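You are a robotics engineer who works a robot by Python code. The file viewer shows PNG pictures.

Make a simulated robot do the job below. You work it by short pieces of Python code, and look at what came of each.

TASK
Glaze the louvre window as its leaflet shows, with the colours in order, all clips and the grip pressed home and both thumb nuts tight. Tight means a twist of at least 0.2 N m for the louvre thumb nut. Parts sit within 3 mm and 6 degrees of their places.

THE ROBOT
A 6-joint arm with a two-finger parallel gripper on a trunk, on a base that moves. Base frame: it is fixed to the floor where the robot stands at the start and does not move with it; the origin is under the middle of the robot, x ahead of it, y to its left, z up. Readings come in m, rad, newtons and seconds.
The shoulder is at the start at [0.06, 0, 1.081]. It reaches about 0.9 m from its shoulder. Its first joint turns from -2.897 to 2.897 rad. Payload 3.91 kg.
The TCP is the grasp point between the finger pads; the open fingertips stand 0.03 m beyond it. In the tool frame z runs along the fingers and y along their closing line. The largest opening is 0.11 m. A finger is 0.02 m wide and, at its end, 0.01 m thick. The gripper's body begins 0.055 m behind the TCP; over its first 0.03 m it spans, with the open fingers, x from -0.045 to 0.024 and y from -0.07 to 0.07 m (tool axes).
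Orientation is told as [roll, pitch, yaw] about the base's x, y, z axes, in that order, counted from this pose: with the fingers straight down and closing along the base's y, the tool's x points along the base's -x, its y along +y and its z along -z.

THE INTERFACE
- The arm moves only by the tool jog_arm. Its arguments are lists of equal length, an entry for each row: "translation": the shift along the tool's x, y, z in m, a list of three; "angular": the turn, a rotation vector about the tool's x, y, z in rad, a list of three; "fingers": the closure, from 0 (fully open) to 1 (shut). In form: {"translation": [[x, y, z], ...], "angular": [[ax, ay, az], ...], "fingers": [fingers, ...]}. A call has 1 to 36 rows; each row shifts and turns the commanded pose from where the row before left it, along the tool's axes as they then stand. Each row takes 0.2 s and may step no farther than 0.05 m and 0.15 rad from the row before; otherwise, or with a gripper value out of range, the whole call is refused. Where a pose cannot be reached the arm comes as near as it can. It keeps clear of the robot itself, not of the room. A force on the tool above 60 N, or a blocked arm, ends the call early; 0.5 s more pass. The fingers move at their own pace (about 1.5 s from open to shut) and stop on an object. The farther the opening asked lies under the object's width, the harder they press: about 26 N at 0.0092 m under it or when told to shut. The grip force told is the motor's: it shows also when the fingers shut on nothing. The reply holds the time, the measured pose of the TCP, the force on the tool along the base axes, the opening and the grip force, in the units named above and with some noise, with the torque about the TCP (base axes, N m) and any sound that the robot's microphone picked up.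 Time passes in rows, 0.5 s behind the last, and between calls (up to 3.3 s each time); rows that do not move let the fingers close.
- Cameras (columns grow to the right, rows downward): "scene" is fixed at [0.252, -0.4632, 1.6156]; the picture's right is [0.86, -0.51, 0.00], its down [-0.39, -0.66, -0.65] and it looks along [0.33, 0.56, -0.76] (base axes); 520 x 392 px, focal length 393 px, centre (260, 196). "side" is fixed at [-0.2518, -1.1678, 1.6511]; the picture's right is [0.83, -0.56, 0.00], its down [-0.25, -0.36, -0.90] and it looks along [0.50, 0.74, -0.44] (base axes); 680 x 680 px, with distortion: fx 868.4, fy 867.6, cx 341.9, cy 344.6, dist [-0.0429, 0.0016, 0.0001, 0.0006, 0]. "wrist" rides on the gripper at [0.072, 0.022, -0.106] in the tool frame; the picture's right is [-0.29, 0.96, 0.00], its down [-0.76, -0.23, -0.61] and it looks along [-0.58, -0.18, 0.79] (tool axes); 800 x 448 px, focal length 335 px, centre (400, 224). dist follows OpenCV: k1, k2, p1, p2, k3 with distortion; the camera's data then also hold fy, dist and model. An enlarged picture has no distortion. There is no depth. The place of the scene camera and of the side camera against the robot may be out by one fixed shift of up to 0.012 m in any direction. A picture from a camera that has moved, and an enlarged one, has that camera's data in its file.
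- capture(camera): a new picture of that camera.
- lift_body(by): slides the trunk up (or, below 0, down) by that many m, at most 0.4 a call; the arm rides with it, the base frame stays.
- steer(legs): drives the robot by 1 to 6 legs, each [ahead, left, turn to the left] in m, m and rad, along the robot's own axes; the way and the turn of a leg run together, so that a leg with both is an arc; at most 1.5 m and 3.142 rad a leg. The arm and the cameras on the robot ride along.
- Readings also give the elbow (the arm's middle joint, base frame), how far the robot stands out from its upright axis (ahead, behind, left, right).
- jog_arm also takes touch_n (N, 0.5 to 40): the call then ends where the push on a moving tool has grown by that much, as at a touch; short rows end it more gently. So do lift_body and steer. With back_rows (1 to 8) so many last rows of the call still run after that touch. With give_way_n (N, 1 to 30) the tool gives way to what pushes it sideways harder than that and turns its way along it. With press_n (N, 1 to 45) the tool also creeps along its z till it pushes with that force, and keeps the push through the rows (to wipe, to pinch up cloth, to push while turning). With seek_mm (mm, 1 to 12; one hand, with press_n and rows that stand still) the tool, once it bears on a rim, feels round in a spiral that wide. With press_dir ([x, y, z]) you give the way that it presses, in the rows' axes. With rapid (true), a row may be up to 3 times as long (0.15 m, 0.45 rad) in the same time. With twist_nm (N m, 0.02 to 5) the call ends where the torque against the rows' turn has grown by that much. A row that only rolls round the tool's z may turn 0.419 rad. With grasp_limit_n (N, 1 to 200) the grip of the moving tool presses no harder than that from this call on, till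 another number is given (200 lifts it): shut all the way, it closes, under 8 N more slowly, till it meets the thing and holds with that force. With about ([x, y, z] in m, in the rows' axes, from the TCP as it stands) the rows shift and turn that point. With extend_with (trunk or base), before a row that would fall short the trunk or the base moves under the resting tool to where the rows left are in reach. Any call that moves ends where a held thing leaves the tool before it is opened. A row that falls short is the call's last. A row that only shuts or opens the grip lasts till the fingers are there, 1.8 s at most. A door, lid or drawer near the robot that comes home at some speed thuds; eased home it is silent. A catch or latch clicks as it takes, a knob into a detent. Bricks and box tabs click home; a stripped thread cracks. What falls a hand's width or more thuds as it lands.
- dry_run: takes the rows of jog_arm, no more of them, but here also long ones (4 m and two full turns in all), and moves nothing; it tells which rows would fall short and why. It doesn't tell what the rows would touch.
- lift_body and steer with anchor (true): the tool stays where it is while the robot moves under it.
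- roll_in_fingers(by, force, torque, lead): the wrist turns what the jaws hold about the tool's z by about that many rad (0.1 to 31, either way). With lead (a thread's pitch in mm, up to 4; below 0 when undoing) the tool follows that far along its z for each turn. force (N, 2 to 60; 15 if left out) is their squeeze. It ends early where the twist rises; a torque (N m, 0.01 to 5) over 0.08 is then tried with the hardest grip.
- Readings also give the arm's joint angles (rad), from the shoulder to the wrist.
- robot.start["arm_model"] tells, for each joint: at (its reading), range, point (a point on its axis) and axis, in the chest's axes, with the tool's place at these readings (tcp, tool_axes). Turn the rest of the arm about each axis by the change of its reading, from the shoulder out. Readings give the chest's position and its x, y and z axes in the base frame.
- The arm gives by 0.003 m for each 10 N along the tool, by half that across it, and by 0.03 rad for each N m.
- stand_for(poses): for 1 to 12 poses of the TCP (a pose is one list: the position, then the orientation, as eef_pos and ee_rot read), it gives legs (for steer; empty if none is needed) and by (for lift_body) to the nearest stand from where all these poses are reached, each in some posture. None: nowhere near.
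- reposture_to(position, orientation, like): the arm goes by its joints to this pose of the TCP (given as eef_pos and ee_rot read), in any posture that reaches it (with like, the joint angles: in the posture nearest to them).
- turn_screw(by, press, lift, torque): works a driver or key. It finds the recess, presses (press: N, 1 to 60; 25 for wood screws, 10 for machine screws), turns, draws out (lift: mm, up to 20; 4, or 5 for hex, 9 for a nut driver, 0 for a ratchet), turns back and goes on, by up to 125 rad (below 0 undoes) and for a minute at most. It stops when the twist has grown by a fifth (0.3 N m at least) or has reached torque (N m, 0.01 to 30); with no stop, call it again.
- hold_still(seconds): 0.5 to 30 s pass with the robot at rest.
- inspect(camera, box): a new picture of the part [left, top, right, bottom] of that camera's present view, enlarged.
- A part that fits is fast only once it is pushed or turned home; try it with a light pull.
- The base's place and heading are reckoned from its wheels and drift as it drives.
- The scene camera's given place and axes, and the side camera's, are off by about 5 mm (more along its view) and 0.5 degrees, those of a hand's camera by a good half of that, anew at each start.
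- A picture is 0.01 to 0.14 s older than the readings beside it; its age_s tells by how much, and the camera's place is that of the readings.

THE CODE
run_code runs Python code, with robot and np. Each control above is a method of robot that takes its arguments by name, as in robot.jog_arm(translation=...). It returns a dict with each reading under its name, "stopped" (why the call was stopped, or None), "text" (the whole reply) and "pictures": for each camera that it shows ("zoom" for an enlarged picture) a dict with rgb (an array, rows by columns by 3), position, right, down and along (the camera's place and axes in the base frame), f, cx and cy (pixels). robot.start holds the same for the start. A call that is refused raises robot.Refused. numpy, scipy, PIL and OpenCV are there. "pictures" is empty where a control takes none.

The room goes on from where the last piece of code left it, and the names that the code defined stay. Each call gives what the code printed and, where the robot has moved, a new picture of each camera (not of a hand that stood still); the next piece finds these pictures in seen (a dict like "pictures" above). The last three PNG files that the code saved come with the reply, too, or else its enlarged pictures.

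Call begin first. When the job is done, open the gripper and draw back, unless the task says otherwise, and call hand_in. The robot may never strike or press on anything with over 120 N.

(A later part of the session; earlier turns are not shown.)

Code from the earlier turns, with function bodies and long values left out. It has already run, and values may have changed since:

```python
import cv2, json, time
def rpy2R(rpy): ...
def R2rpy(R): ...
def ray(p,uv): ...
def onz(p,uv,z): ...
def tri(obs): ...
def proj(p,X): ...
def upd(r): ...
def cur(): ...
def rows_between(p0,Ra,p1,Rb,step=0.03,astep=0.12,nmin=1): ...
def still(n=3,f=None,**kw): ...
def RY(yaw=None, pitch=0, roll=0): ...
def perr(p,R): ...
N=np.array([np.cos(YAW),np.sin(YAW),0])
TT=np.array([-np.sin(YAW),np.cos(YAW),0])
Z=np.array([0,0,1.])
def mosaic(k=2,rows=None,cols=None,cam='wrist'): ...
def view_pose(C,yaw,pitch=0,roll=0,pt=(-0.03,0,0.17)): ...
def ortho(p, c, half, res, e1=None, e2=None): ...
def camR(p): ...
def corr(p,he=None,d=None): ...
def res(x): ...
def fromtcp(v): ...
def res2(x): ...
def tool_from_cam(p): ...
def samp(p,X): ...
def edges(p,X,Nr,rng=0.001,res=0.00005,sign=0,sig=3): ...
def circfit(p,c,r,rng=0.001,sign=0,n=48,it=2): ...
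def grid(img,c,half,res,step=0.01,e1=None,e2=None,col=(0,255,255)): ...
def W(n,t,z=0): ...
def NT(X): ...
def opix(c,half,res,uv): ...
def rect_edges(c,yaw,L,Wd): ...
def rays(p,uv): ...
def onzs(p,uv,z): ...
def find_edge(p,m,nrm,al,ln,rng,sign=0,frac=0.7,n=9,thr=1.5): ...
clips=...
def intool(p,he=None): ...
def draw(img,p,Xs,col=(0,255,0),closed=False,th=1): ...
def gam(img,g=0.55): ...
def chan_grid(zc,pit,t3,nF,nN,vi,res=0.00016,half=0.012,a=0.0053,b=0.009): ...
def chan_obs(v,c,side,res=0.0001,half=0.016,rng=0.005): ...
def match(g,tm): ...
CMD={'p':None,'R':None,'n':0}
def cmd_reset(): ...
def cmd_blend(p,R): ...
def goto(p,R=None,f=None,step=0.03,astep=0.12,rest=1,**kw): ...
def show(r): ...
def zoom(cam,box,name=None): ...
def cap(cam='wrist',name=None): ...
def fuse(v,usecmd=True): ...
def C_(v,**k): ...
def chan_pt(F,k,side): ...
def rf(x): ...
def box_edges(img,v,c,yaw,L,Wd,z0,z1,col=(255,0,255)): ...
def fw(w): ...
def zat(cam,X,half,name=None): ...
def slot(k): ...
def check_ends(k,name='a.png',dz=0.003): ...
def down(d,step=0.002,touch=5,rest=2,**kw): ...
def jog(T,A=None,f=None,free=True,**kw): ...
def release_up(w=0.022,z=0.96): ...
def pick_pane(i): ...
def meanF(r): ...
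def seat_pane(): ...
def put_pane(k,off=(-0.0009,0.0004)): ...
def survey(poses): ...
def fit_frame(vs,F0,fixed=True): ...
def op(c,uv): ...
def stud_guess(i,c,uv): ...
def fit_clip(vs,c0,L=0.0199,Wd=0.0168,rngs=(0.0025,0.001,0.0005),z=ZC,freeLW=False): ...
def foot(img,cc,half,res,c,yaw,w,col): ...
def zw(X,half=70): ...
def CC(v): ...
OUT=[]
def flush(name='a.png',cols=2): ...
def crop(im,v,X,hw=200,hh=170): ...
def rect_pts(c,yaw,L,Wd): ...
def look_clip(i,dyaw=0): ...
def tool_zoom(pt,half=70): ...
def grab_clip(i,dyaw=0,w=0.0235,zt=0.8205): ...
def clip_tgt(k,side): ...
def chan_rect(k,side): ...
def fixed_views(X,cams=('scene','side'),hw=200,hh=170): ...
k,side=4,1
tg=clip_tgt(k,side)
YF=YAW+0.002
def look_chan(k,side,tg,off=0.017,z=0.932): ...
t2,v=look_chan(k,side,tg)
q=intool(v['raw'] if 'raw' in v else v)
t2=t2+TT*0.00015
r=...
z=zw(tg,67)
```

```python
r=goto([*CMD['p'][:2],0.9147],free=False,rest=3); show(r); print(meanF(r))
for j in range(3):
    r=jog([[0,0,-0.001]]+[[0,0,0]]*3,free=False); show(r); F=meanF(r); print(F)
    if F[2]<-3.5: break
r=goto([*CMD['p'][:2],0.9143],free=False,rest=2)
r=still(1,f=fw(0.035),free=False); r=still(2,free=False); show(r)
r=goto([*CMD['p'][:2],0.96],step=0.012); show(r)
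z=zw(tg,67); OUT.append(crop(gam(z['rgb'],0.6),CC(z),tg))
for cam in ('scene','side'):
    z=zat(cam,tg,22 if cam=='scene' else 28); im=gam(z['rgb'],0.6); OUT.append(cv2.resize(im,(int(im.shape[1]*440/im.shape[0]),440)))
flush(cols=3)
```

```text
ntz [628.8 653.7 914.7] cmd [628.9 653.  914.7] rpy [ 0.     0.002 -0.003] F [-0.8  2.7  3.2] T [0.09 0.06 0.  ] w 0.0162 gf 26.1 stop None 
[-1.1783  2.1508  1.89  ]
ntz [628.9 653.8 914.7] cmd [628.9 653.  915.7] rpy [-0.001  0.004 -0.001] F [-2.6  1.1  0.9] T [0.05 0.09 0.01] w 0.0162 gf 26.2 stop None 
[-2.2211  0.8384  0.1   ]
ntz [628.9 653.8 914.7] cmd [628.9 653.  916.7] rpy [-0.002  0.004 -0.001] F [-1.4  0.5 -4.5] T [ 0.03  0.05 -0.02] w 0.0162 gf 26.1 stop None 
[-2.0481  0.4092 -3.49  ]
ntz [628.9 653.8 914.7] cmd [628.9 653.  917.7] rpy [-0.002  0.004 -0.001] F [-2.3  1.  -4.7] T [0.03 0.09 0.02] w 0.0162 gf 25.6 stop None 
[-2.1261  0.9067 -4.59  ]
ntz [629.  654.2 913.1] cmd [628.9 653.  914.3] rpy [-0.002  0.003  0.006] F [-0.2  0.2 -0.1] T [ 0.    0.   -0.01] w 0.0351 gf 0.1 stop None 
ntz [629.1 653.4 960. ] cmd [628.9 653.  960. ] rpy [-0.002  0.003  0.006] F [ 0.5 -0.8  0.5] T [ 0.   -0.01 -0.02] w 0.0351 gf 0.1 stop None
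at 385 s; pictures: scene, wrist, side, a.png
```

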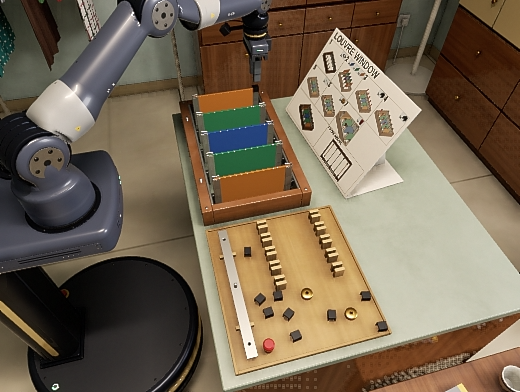

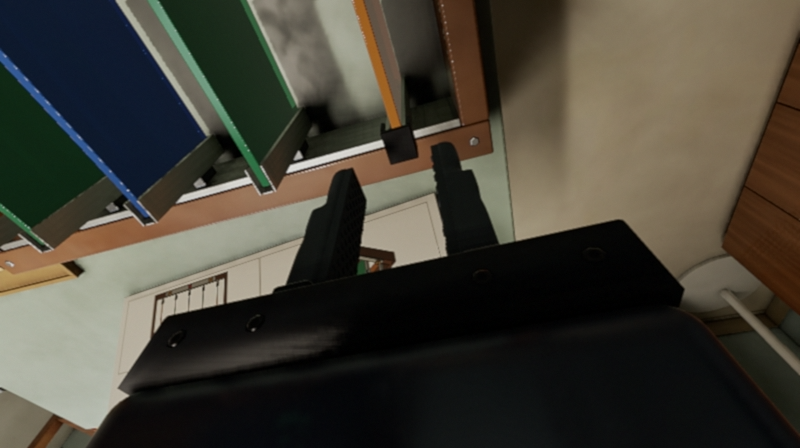

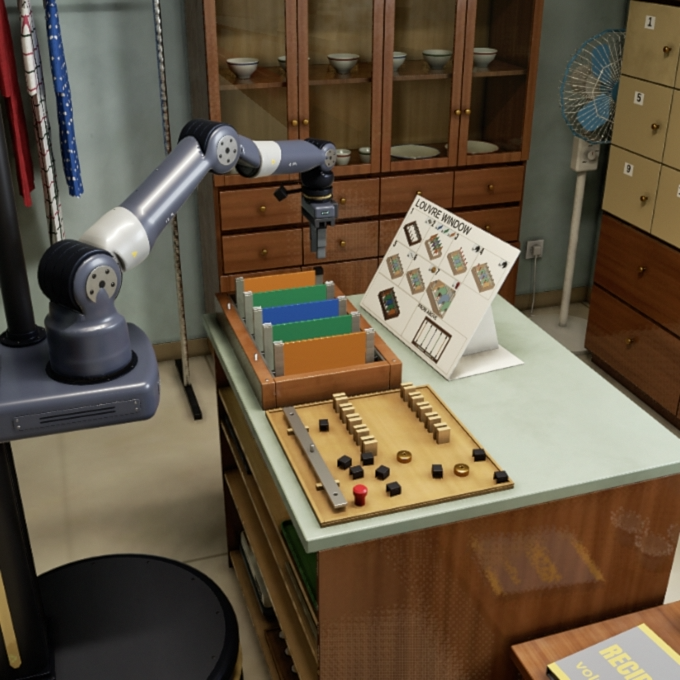

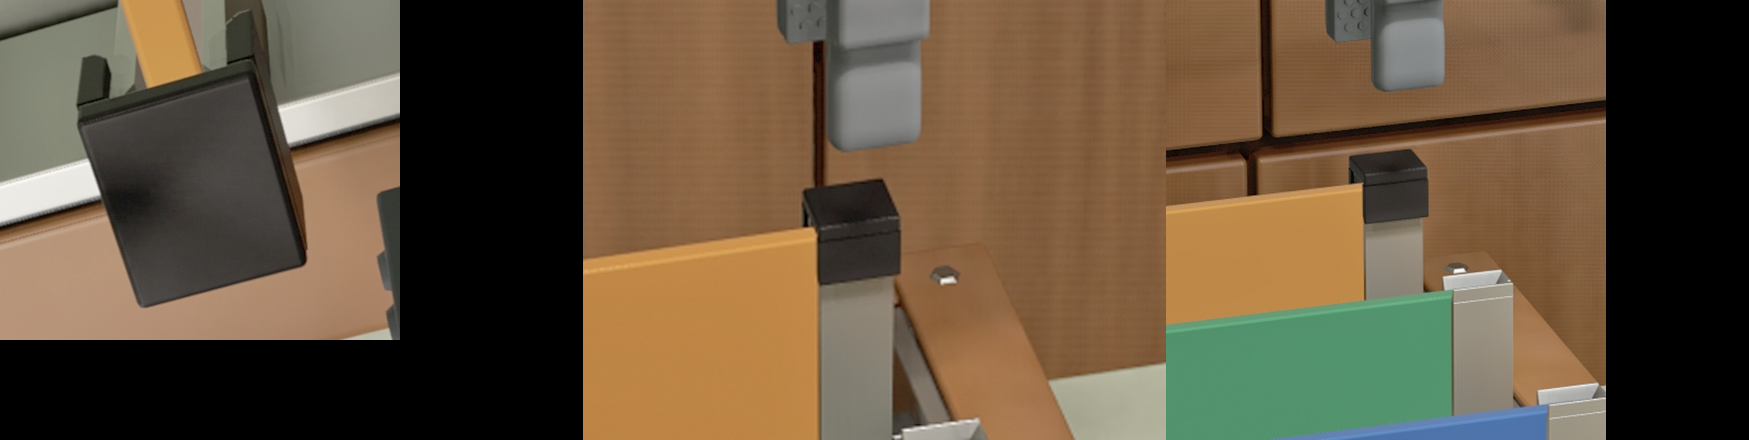

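```python
goto(W(0.58,0.635,1.02),RY(YF),f=0.0)
r=goto(W(0.58,0.635,1.02),RY(YF,pitch=-0.9))
r=goto(W(0.585,0.632,0.972),step=0.012); show(r)
z=zw(tg,67); v=C_(z); OUT.append(gam(z['rgb'],0.55))
im=gam(z['rgb'],0.55); draw(im,v,chan_rect(4,1),(255,0,255),True); OUT.append(im); flush()
```

```text
ntz [584.9 632.6 971.7] cmd [585.  632.1 972. ] rpy [ 0.005 -0.904  0.002] F [-0.4 -0.   0.2] T [ 0.01  0.03 -0.02] w 0.11 gf 0.1 stop None
at 390 s; pictures: scene, wrist, side, a.png
```

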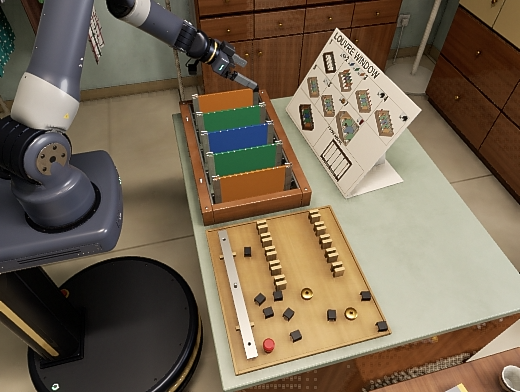

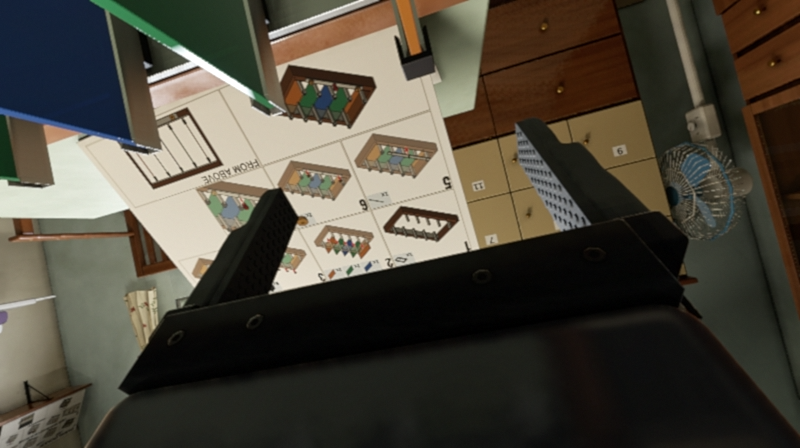

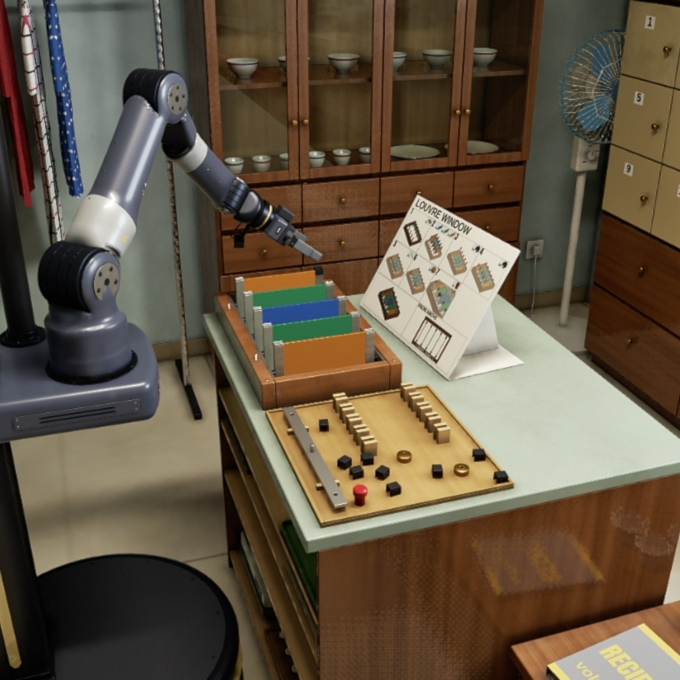

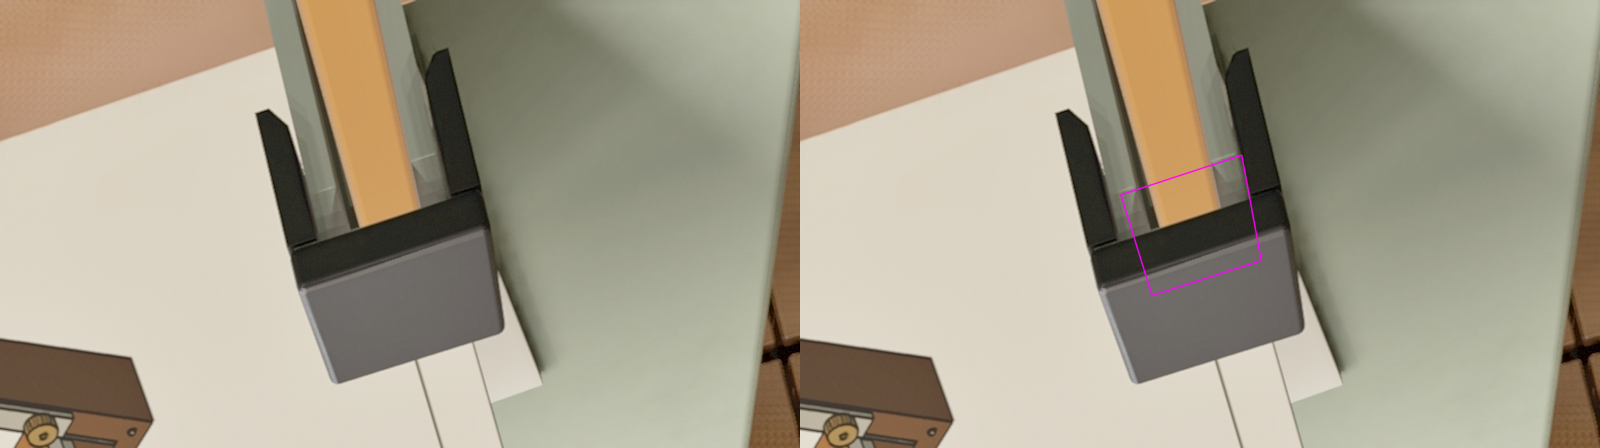

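```python
z2=zw(clip_tgt(3,1),67); v2=C_(z2); im2=gam(z2['rgb'],0.55); draw(im2,v2,chan_rect(3,1),(255,0,255),True)
def face(v,k,half=0.014,res=0.00004):
    c=clip_tgt(k,1)-N*0.009; return gam(ortho(v,c,half,res,e1=-TT,e2=-Z),0.5)
a,b=face(v,4).copy(),face(v2,3).copy()
for im in (a,b):
    for g_ in range(-10,11): cv2.line(im,(0,350+g_*25),(30 if g_%5==0 else 12,350+g_*25),(0,255,0))
OUT.extend([a,b]); flush()
```

```text
at 390 s; pictures: a.png
```

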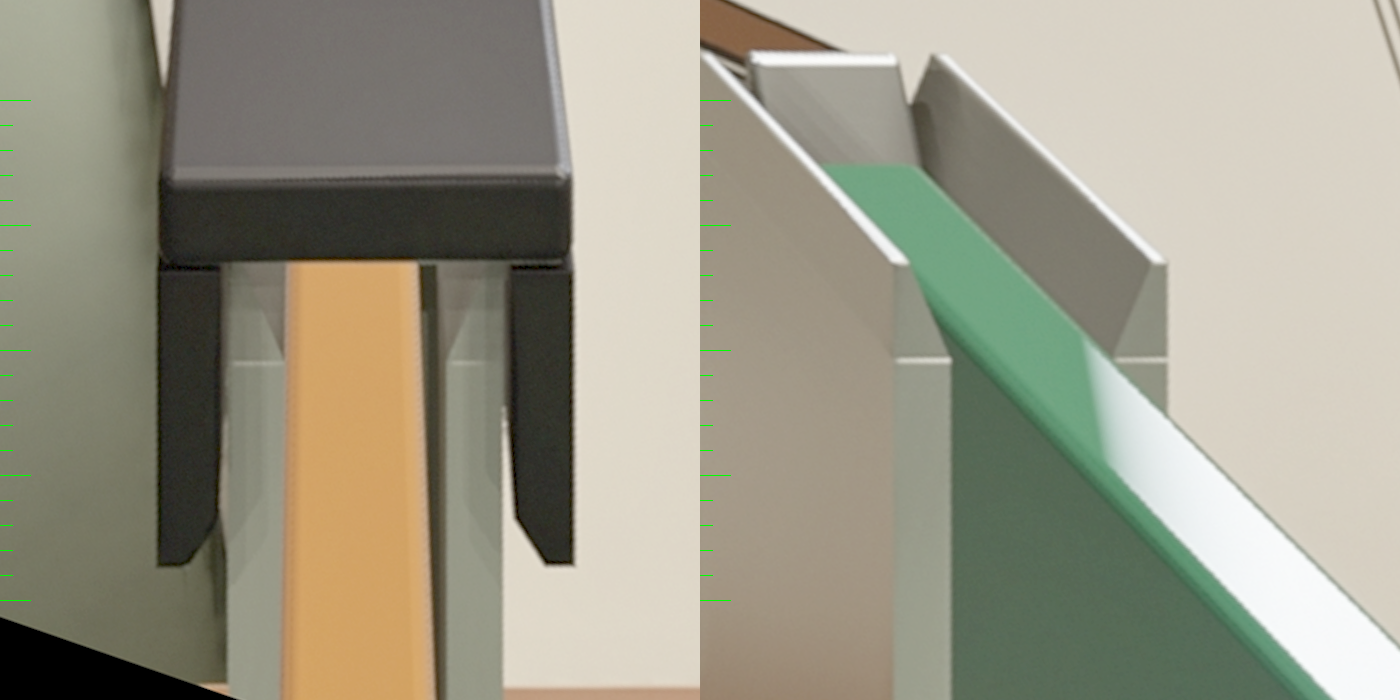

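```python
ZE={1:0.8925,-1:0.891}
def look_chan(k,side,nb=None,off=0.017,z=0.934):
    tg=clip_tgt(k,side); tg[2]=ZE[side]
    r=goto(np.r_[(tg+N*off)[:2],z],RY(YF),step=0.01); assert not r['stopped']
    v=CC(zw(tg,67)); o=chan_obs(v,tg,side,half=0.0135,rng=0.004)
    if o and nb is not None:
        tn=clip_tgt(nb,side); tn[2]=ZE[side]; vn=CC(zw(tn,80)); on=chan_obs(vn,tn,side,half=0.0135,rng=0.004)
        if on:
            d=np.linalg.norm(onz(v,o[0],tg[2])-onz(vn,on[0],tg[2])); h=v['position'][2]-tg[2]; zz=v['position'][2]-h*0.088/d
            print('height from neighbour',round(zz,4))
            if abs(zz-0.8915)<0.004: ZE[side]=zz; tg[2]=zz
    c=tg.copy(); im=gam(ortho(v,c,0.0136,0.00008),0.7).copy()
    def px(X): P_=X-c; return (int(round((-P_@TT+0.0136)/0.00008)),int(round((-P_@N+0.0136)/0.00008)))
    for g_ in np.arange(-10,11,2):
        cv2.line(im,(px(c+TT*g_/1000)[0],0),(px(c+TT*g_/1000)[0],10 if g_ else 25),(0,255,0)); cv2.line(im,(0,px(c+N*g_/1000)[1]),(10 if g_ else 25,px(c+N*g_/1000)[1]),(0,255,0))
    t2=None
    if o:
        b=onz(v,o[0],c[2]); t2=b-side*N*0.0086
        cv2.polylines(im,[np.array([px(x) for x in rect_pts(b-side*N*0.0088,YF,0.0176,0.0104)])],True,(255,0,255),1)
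        print('channel off by',(NT(t2-tg)*1000).round(2),np.round(o[1:],4))
    OUT.append(im); return t2
def seat_clip(t2,dn=0.0):
    p=t2+W(dn,-0.0006)
    r=goto([p[0],p[1],0.931],step=0.008)
    r=down(0.024,0.001,6); show(r); snapped='snap' in r['text']
    if not r['stopped']: print('no touch'); return False
    if not snapped and r['eef_pos'][2]>0.9175: return False
    r=still(4,free=False); F=meanF(r); print('F',F.round(1)); z0=CMD['p'][2]
    d=np.clip(F[:2]*0.00015,-0.001,0.001); goto(CMD['p']+W(d[0],d[1]),free=False)
    for j in range(6):
        r=jog([[0,0,0.002]]+[[0,0,0]]*3,free=False); F=meanF(r); snapped|='snap' in r['text']
        if F[2]>10: break
    print('pressed'); show(r); zs=r['eef_pos'][2]
    if not snapped: print('NO SNAP'); return False
    r=goto([*CMD['p'][:2],zs+0.001],free=False,step=0.003,rest=3)
    for j in range(4):
        r=jog([[0,0,-0.001]]+[[0,0,0]]*3,free=False); F=meanF(r)
        if F[2]<-2.5: break
    print('pulled',F.round(1),'rose',round((r['eef_pos'][2]-zs)*1000,1)); held=F[2]<-2.5
    r=goto([*CMD['p'][:2],zs],free=False,rest=1)
    if not held: return False
    r=still(1,f=fw(0.03),free=False); r=still(1,free=False)
    r=goto([*CMD['p'][:2],0.96],step=0.012)
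    z=zw(t2,67); OUT.append(crop(gam(z['rgb'],0.6),CC(z),t2))
    return True
def to_tray(i):
    c=clips[i]; goto(W(0.52,0.20,0.97),RY(YF)); goto([c[0],c[1],0.96],RY(c[3]))
def to_chan(k,side):
    tg=clip_tgt(k,side); goto(W(0.52,0.20,0.97),RY(YF)); goto(np.r_[(tg+N*0.017)[:2],0.97])
goto(W(0.55,0.60,1.03),RY(YF,pitch=-0.9),step=0.02); goto(W(0.55,0.55,1.02),RY(YF))
to_tray(7)
t2=None
if look_clip(7) and grab_clip(7,w=0.022):
    to_chan(3,1); t2=look_chan(3,1,2)
flush(cols=4)
```

```text
clip 7 shift [1.23 1.12 0.  ] dyaw 0.22 [0, 3]
ntz [474.8   5.8 820. ] cmd [476.9   5.9 820.4] rpy [0.004 0.004 0.551] F [-0.1  0.1  0.7] T [0.01 0.01 0.  ] w 0.0218 gf 0.1 stop None 
ntz [474.3   5.8 820.2] cmd [476.9   5.9 820.4] rpy [0.    0.001 0.55 ] F [0.2 0.6 1.4] T [0.01 0.07 0.01] w 0.0163 gf 26.2 stop None 
ntz [476.    5.6 960. ] cmd [477.   6. 960.] rpy [0.    0.001 0.55 ] F [-0.1 -0.3  0.7] T [ 0.   -0.01  0.01] w 0.0163 gf 26.3 stop None 
height from neighbour 0.8901
channel off by [0.41 0.53 0.  ] [1.7281 1.6434 0.0103]
at 415 s; pictures: scene, wrist, side, a.png
```

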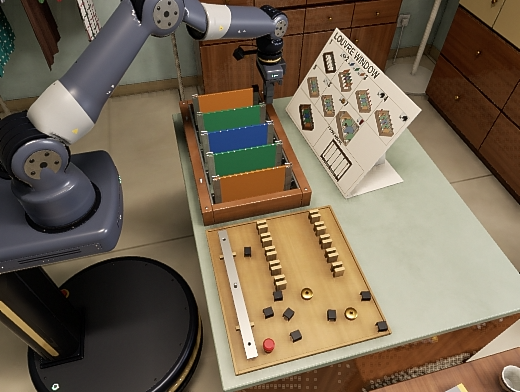

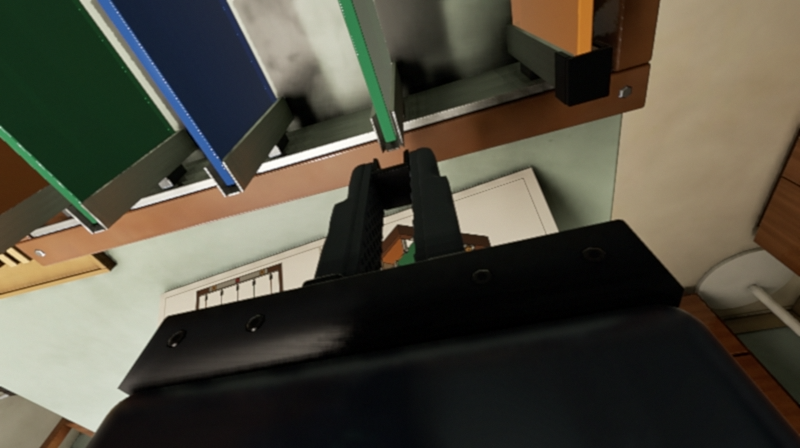

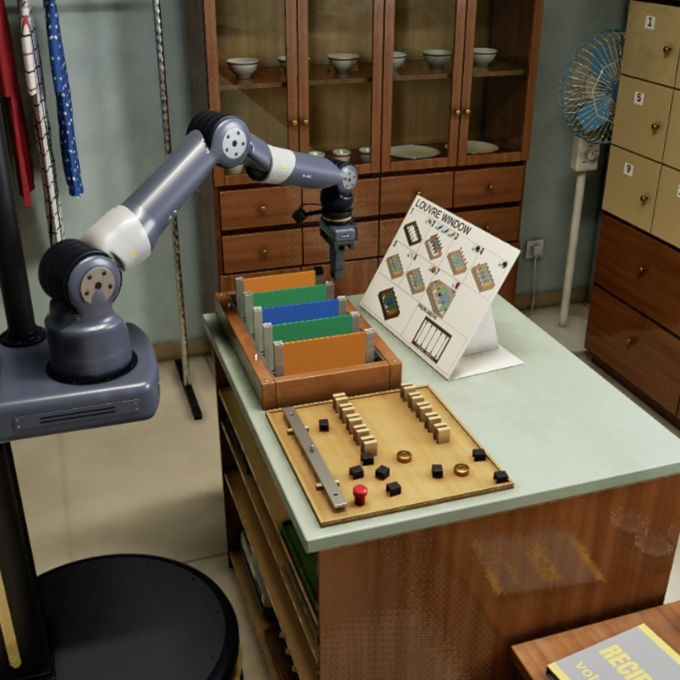

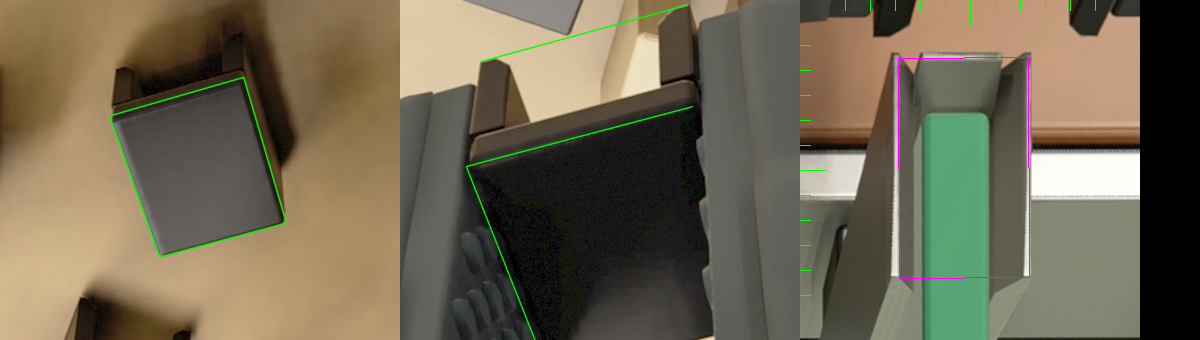

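```python
ok=seat_clip(t2); print('seated',ok); t2=None
if ok:
    to_tray(6)
    if look_clip(6) and grab_clip(6):
        to_chan(2,1); t2=look_chan(2,1,1)
flush(cols=4)
```

```text
ntz [629.4 566.6 913.3] cmd [629.9 566.8 913.3] rpy [0.002 0.005 0.   ] F [-1.9 -1.5  0.8] T [-0.02  0.08 -0.01] w 0.0163 gf 25.9 stop touch ['heard: snap']
F [-2.6 -0.9  1.2]
pressed
ntz [629.3 566.6 913.3] cmd [629.5 566.6 907.3] rpy [0.003 0.001 0.002] F [-0.5 -2.2 11.8] T [-0.06  0.11  0.  ] w 0.0163 gf 26.3 stop None 
pulled [-2.1  0.2 -4.7] rose 0.0
seated True
clip 6 shift [-2.45 -0.75  0.  ] dyaw -0.16 [0, 3]
ntz [483.8 -30.5 820.8] cmd [484.4 -29.6 820.4] rpy [-0.003  0.     0.102] F [-0.1 -0.8 -0.2] T [-0.   -0.02  0.02] w 0.0233 gf 0.1 stop None 
ntz [483.5 -29.5 821.5] cmd [484.4 -29.6 820.4] rpy [-0.001  0.     0.102] F [-0.3 -0.8  0.4] T [0.03 0.01 0.01] w 0.0161 gf 25.5 stop None 
ntz [482.5 -31.2 961.4] cmd [484.2 -29.6 960.1] rpy [-0.001  0.     0.102] F [ 1.  -0.2  0.8] T [-0.01  0.05  0.02] w 0.0161 gf 25.4 stop None
at 453 s; pictures: scene, wrist, side, a.png
```

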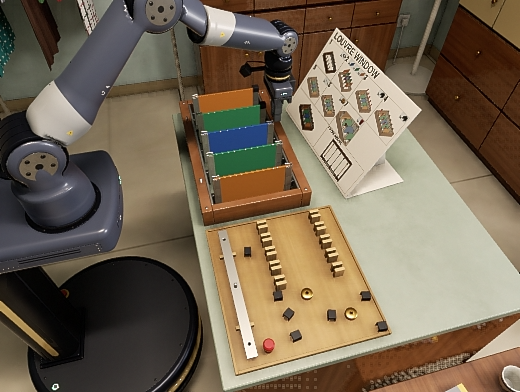

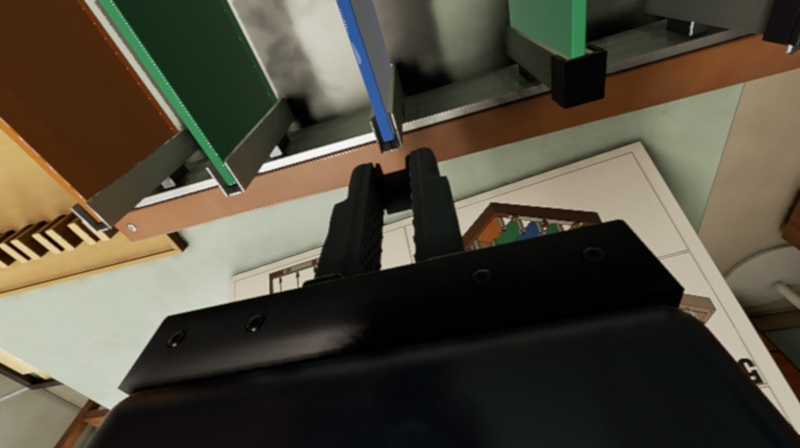

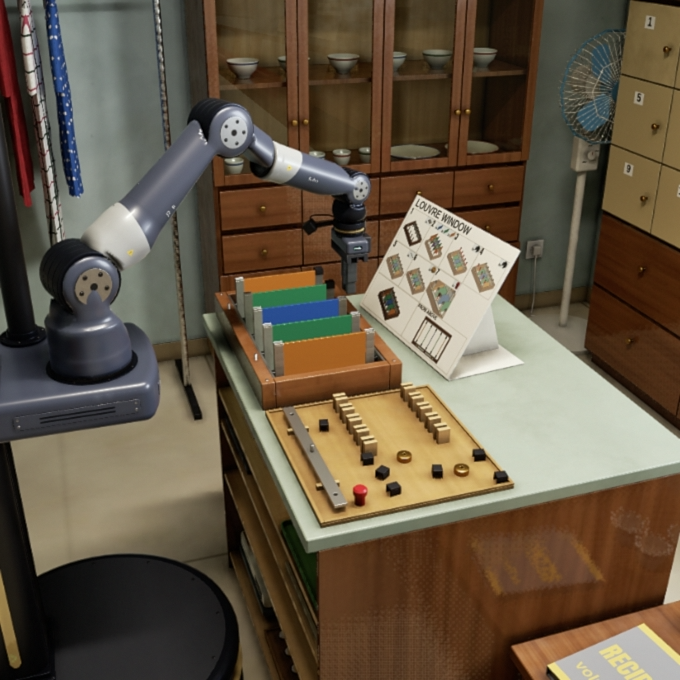

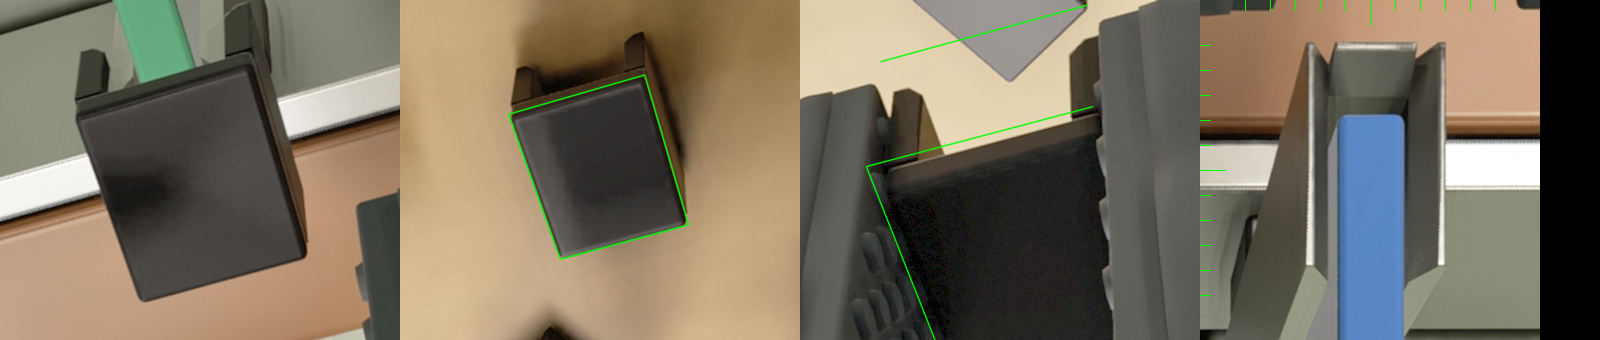

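```python
def clip_inhand(zz=0.0212):
    z,q=tool_zoom([0,0,0.022],67)
    Xs=np.array([[0.01,y,zz] for y in np.linspace(-0.0035,0.002,7)])
    s_,w_=edges(q,Xs,np.tile([1.,0,0],(7,1)),rng=0.0045,sign=1,sig=4)
    dx=np.median(s_); print('in hand dx',round(dx*1000,2),'spread',round(np.std(s_)*1000,2),'strength',np.median(w_).round(1))
    im=gam(z['rgb'],0.5); draw(im,q,[[0.01+dx,-0.0075,zz],[0.01+dx,0.0085,zz]],(0,255,0)); OUT.append(crop(im,q,np.array([0.005,0,0.025])))
    return dx if np.std(s_)<0.0003 else None
dx=clip_inhand()
tg=clip_tgt(2,1); tg[2]=ZE[1]; t2=tg+W(0.0014,-0.0005)
if dx is not None and -0.0035<dx<-0.001:
    ok=seat_clip(t2,dn=dx-0.0003); print('seated',ok)
flush(cols=4)
```

```text
in hand dx -2.03 spread 1.85 strength 19.1
at 453 s; pictures: a.png
```

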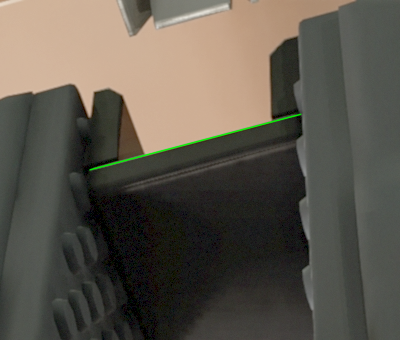

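```python
def clip_inhand(zz=0.0212):
    z,q=tool_zoom([0,0,0.022],67)
    Xs=np.array([[0.01,y,zz] for y in np.linspace(-0.002,0.003,7)])
    s_,w_=edges(q,Xs,np.tile([1.,0,0],(7,1)),rng=0.0045,sign=1,sig=4)
    dx=np.median(s_); sp=np.sort(abs(s_-dx))[4]; print('in hand dx',round(dx*1000,2),'spread',round(sp*1000,2),'strength',np.median(w_).round(1))
    im=gam(z['rgb'],0.5); draw(im,q,[[0.01+dx,-0.0075,zz],[0.01+dx,0.0085,zz]],(0,255,0)); OUT.append(crop(im,q,np.array([0.005,0,0.025])))
    return dx if sp<0.0002 else None
def grab_clip(i,dyaw=0,w=0.0235,zt=0.8205):
    c=clips[i]
    r=goto([c[0],c[1],0.85],RY(c[3]+dyaw),f=fw(w),step=0.01); r=still(2)
    r=down(0.85-zt,0.003,4); show(r)
    if r['stopped']: return False
    r=still(1,f=1.0,free=False); r=still(3,free=False)
    r=goto([c[0],c[1],0.85],step=0.008); r=goto([c[0],c[1],0.96],step=0.025); show(r)
    return 0.013<r['grip_width']<0.022
import inspect as _ins
def chan_obs(v,c,side,res=0.0001,half=0.016,rng=0.005,thr=0.25):
    from scipy.ndimage import gaussian_filter
    im=ortho(v,c,half,res).astype(np.float32).mean(2); h=im.shape[0]
    if (im==0).mean()>0.02: return None
    Rg=-gaussian_filter(im,(8,3.5),order=(0,2)); pr=Rg[h//2-40:h//2+40].mean(0); xs=np.arange(h); best=None
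    for wd in np.arange(100,109,1):
        sc=np.minimum(pr[:-wd],pr[wd:]); cc=xs[:-wd]+wd/2
        sc=np.where(abs(cc+.5-h/2)<rng/res,sc,-9); k=sc.argmax()
        if best is None or sc[k]>best[0]: best=(sc[k],k,k+wd)
    if best[0]<thr*1.5: return None
    def sub(pr,k):
        k=k-3+pr[k-3:k+4].argmax(); a,b,c_=pr[k-1:k+2]; return k+np.clip(0.5*(a-c_)/(a-2*b+c_),-1,1)
    u=(sub(pr,best[1])+sub(pr,best[2]))/2
    Rh=-gaussian_filter(im,(2.5,5),order=(2,0)); ph=Rh[:,int(u)-15:int(u)+16].mean(1)
    ex=h/2-side*0.0088/res; m=np.where((abs(xs-ex)<rng/res)&(xs>5)&(xs<h-6),ph,-9); k=m.argmax()
    if m[k]<thr*1.5: return None
    return proj(v,opix(c,half,res,(u+.5,sub(ph,k)+.5))),best[0],m[k],(best[2]-best[1])*res
def fetch(i,k,side,nb,**kw):
    to_tray(i)
    if look_clip(i) and grab_clip(i,**kw):
        to_chan(k,side); t2=look_chan(k,side,nb); dx=clip_inhand(); return t2,dx
    return None,None
ok=seat_clip(t2,dn=dx-0.0003); print('seated',ok)
if ok: t2,dx=fetch(4,1,1,0)
flush(cols=4)
```

```text
Traceback (most recent call last):
  File "code56", line 40, in <module>
    ok=seat_clip(t2,dn=dx-0.0003); print('seated',ok)
                       ~~^~~~~~~
TypeError: unsupported operand type(s) for -: 'NoneType' and 'float'
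at 453 s; pictures: none, as the robot has not moved
```

```python
dx=clip_inhand(); OUT.clear()
ok=seat_clip(t2,dn=dx-0.0003); print('seated',ok)
if ok: t2,dx=fetch(4,1,1,0)
flush(cols=4)
```

```text
in hand dx -2.03 spread 0.01 strength 18.0
ntz [626.8 478.1 914. ] cmd [628.7 477.8 914. ] rpy [0.001 0.004 0.001] F [-3.1  0.6  0.5] T [ 0.02 -0.05  0.01] w 0.0161 gf 25.5 stop touch ['heard: snap']
F [-3.   1.   0.7]
pressed
ntz [626.6 478.1 914. ] cmd [628.3 478.  908. ] rpy [-0.001 -0.001  0.001] F [-2.5 -2.7 11.5] T [-0.04 -0.01  0.02] w 0.0161 gf 26.0 stop None 
pulled [-2.7  0.7 -4.7] rose 0.0
seated True
clip 4 shift [-1.28 -0.41  0.  ] dyaw -0.01 [0, 3]
ntz [527.3 -44.7 820.1] cmd [527.  -43.5 820.3] rpy [0.    0.    0.624] F [-0.9  0.7  0.6] T [-0.01 -0.   -0.04] w 0.023 gf 0.0 stop None 
ntz [526.2 -44.7 961.5] cmd [526.9 -43.4 960.1] rpy [-0.002  0.     0.624] F [0.7 0.9 0. ] T [-0.03 -0.02  0.03] w 0.0159 gf 25.5 stop None 
height from neighbour 0.8901
channel off by [1.03 0.07 0.  ] [1.9711 7.3444 0.0105]
in hand dx -0.6 spread 0.01 strength 17.7
at 491 s; pictures: scene, wrist, side, a.png
```

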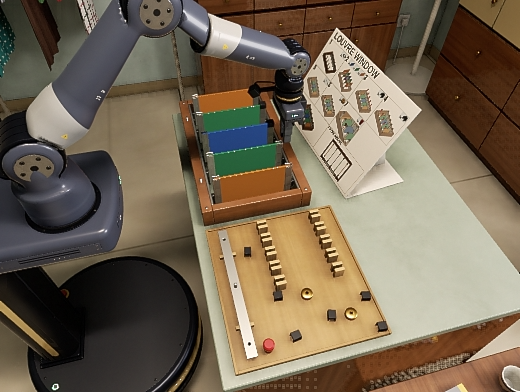

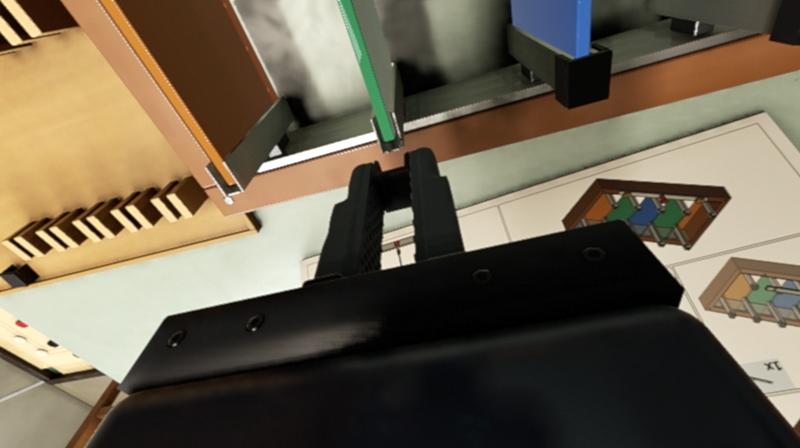

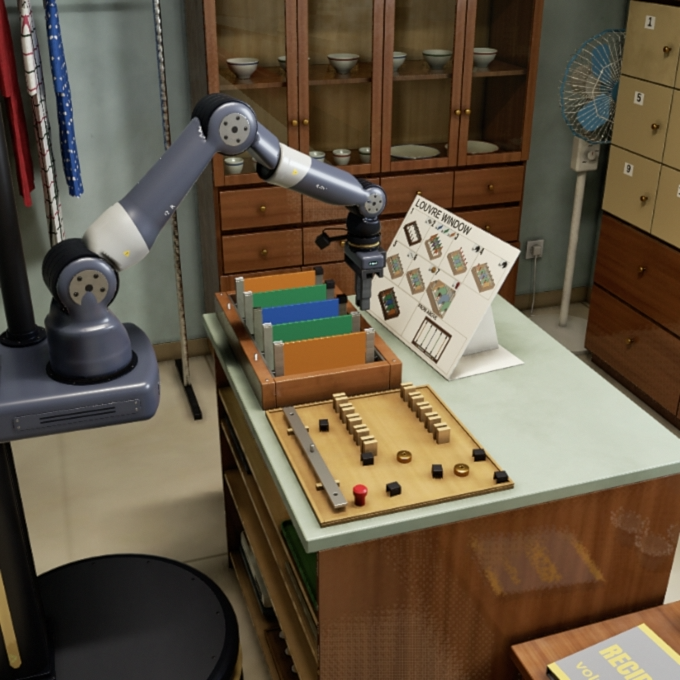

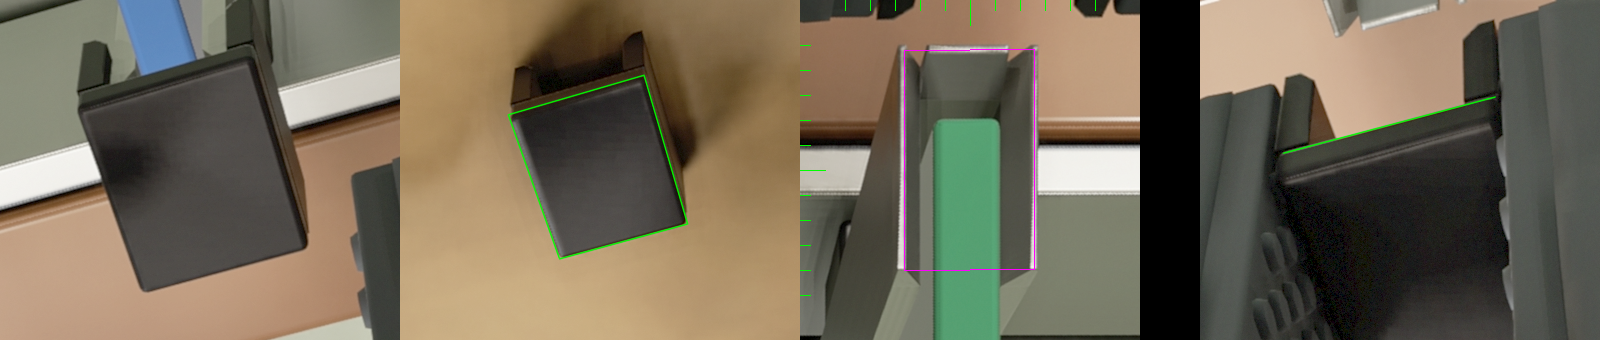

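```python
ok=seat_clip(t2,dn=dx-0.0005); print('seated',ok)
if ok: t2,dx=fetch(5,0,1,None)
flush(cols=4)
```

```text
ntz [628.9 390.2 912.5] cmd [629.7 390.3 912.5] rpy [-0.002  0.002  0.006] F [-2.4  1.4 -0.3] T [0.04 0.06 0.  ] w 0.0159 gf 26.0 stop touch ['heard: snap']
F [-2.1  1.4  0.1]
pressed
ntz [628.7 390.2 912.4] cmd [629.4 390.5 906.5] rpy [-0.002 -0.002  0.006] F [-1.   0.5 12.5] T [-0.01  0.12  0.  ] w 0.0159 gf 25.7 stop None 
pulled [-2.1 -1.5 -2.7] rose 0.1
seated True
clip 5 shift [-0.99 -0.25  0.  ] dyaw -0.23 [0, 3]
ntz [528.9 -92.1 819.7] cmd [528.  -92.3 820.3] rpy [0.    0.    0.152] F [ 0.2 -0.5  0.1] T [-0.    0.01  0.  ] w 0.0231 gf 0.0 stop None 
ntz [528.5 -92.3 959.9] cmd [528.  -92.3 960. ] rpy [0.    0.    0.152] F [-0.6 -0.7 -1. ] T [ 0.02 -0.   -0.03] w 0.0163 gf 25.2 stop None 
channel off by [0.65 0.18 0.  ] [2.3001 7.8773 0.0105]
in hand dx 1.1 spread 0.02 strength 17.6
at 529 s; pictures: scene, wrist, side, a.png
```

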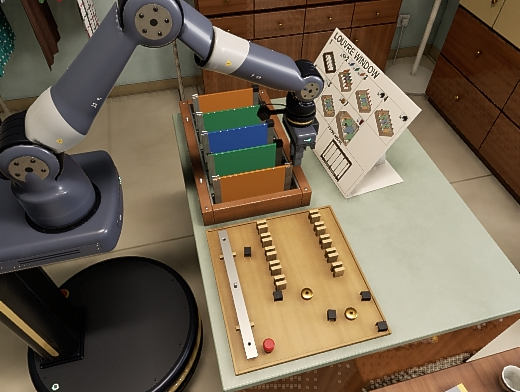

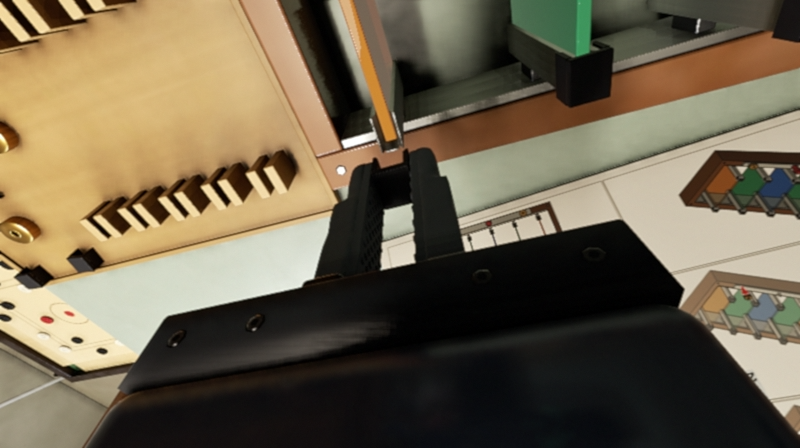

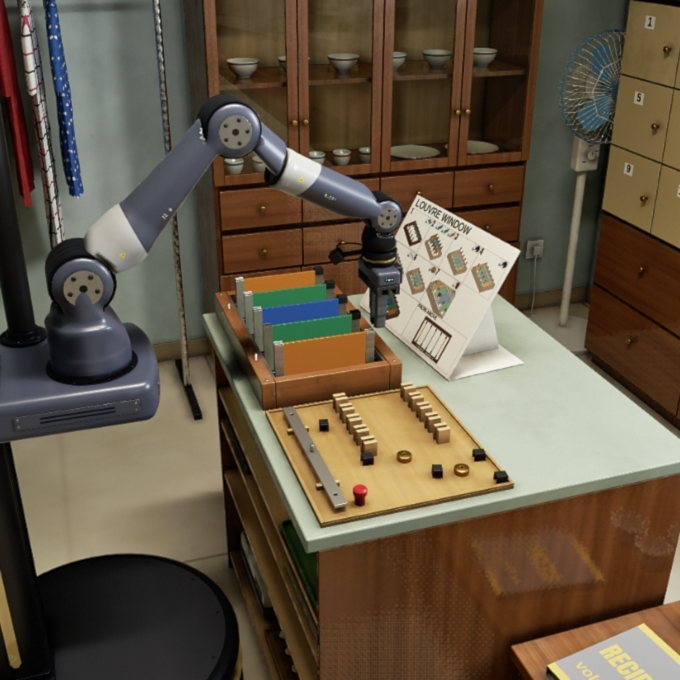

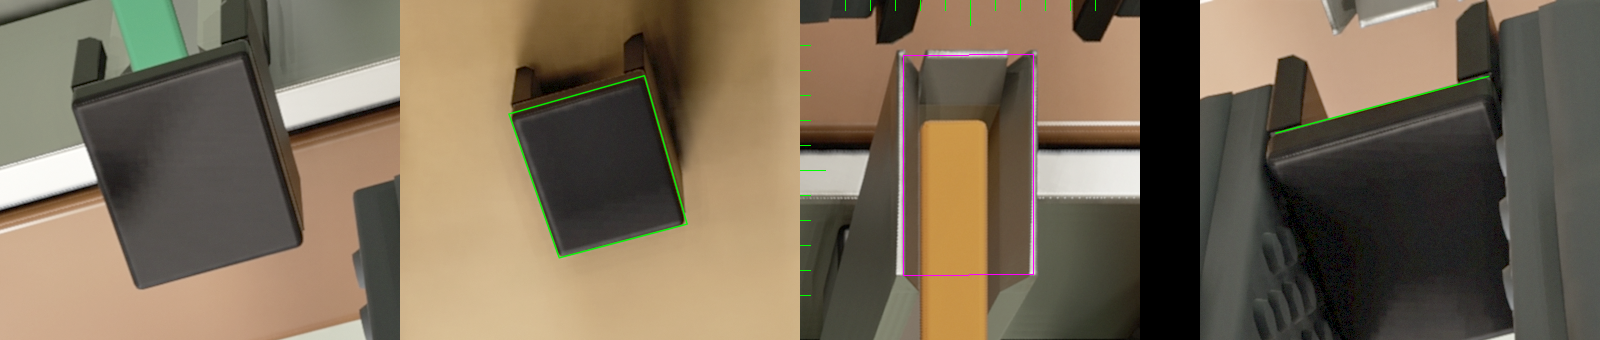

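```python
ok=seat_clip(t2,dn=dx-0.0005); print('seated',ok)
ZE[-1]=0.8902
if ok: t2,dx=fetch(9,4,-1,3,w=0.0225)
flush(cols=4)
```

```text
ntz [629.1 302.4 912.4] cmd [631.2 302.4 912.4] rpy [0.001 0.001 0.003] F [-1.8  2.9  0.5] T [0.07 0.05 0.  ] w 0.0158 gf 26.2 stop touch ['heard: snap']
F [-1.6  1.9  0.1]
pressed
ntz [629.1 302.5 912.4] cmd [631.  302.7 906.4] rpy [-0.003  0.003  0.002] F [-6.3 -1.7 14.1] T [0.02 0.2  0.03] w 0.0158 gf 25.7 stop None 
pulled [-4.3  0.2 -4. ] rose 0.0
seated True
clip 9 shift [0.03 0.14 0.  ] dyaw 0.29 [0]
at 551 s; pictures: scene, wrist, side, a.png
```

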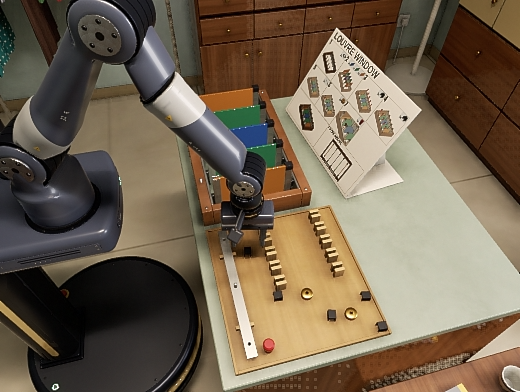

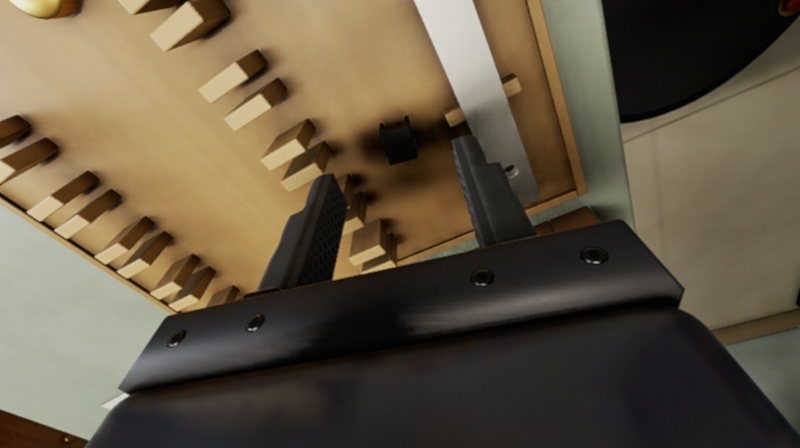

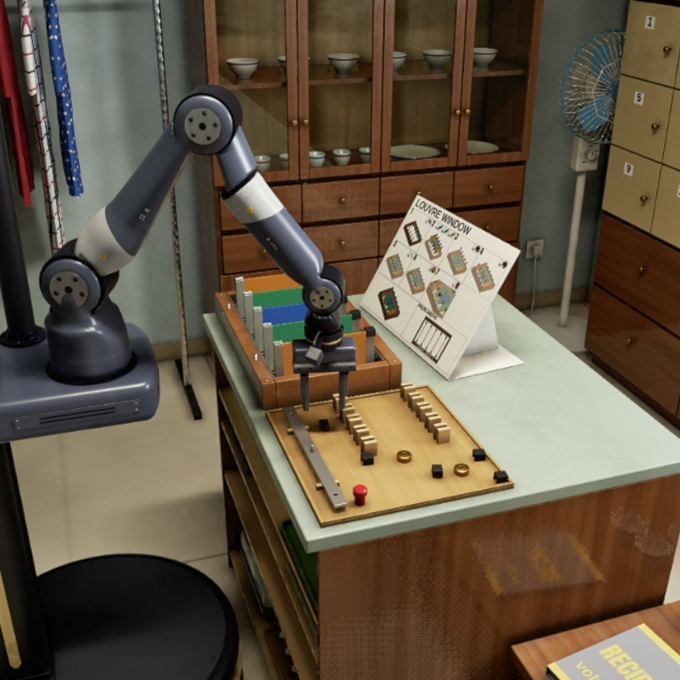

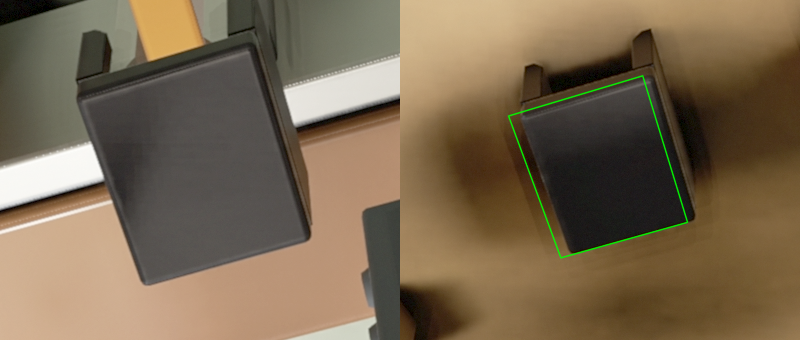

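```python
clips[9,:3]+=CMD['R'][:,1]*0.0011
t2=dx=None
if grab_clip(9,w=0.0225):
    to_chan(4,-1); t2=look_chan(4,-1,3); dx=clip_inhand()
flush(cols=4)
```

```text
ntz [478.8 132.8 820.7] cmd [477.9 132.5 820.4] rpy [-0.005 -0.003  1.364] F [0.8 0.8 0. ] T [-0.02  0.   -0.02] w 0.0222 gf 0.0 stop None 
ntz [477.  133.8 962.3] cmd [477.8 132.6 960.2] rpy [-0.004 -0.003  1.364] F [ 0.3  0.6 -0.2] T [ 0.01 -0.01  0.  ] w 0.0162 gf 25.8 stop None 
height from neighbour 0.89
channel off by [-0.58 -0.24  0.  ] [1.247  6.6369 0.0108]
in hand dx 0.91 spread 0.01 strength 27.5
at 567 s; pictures: scene, wrist, side, a.png
```

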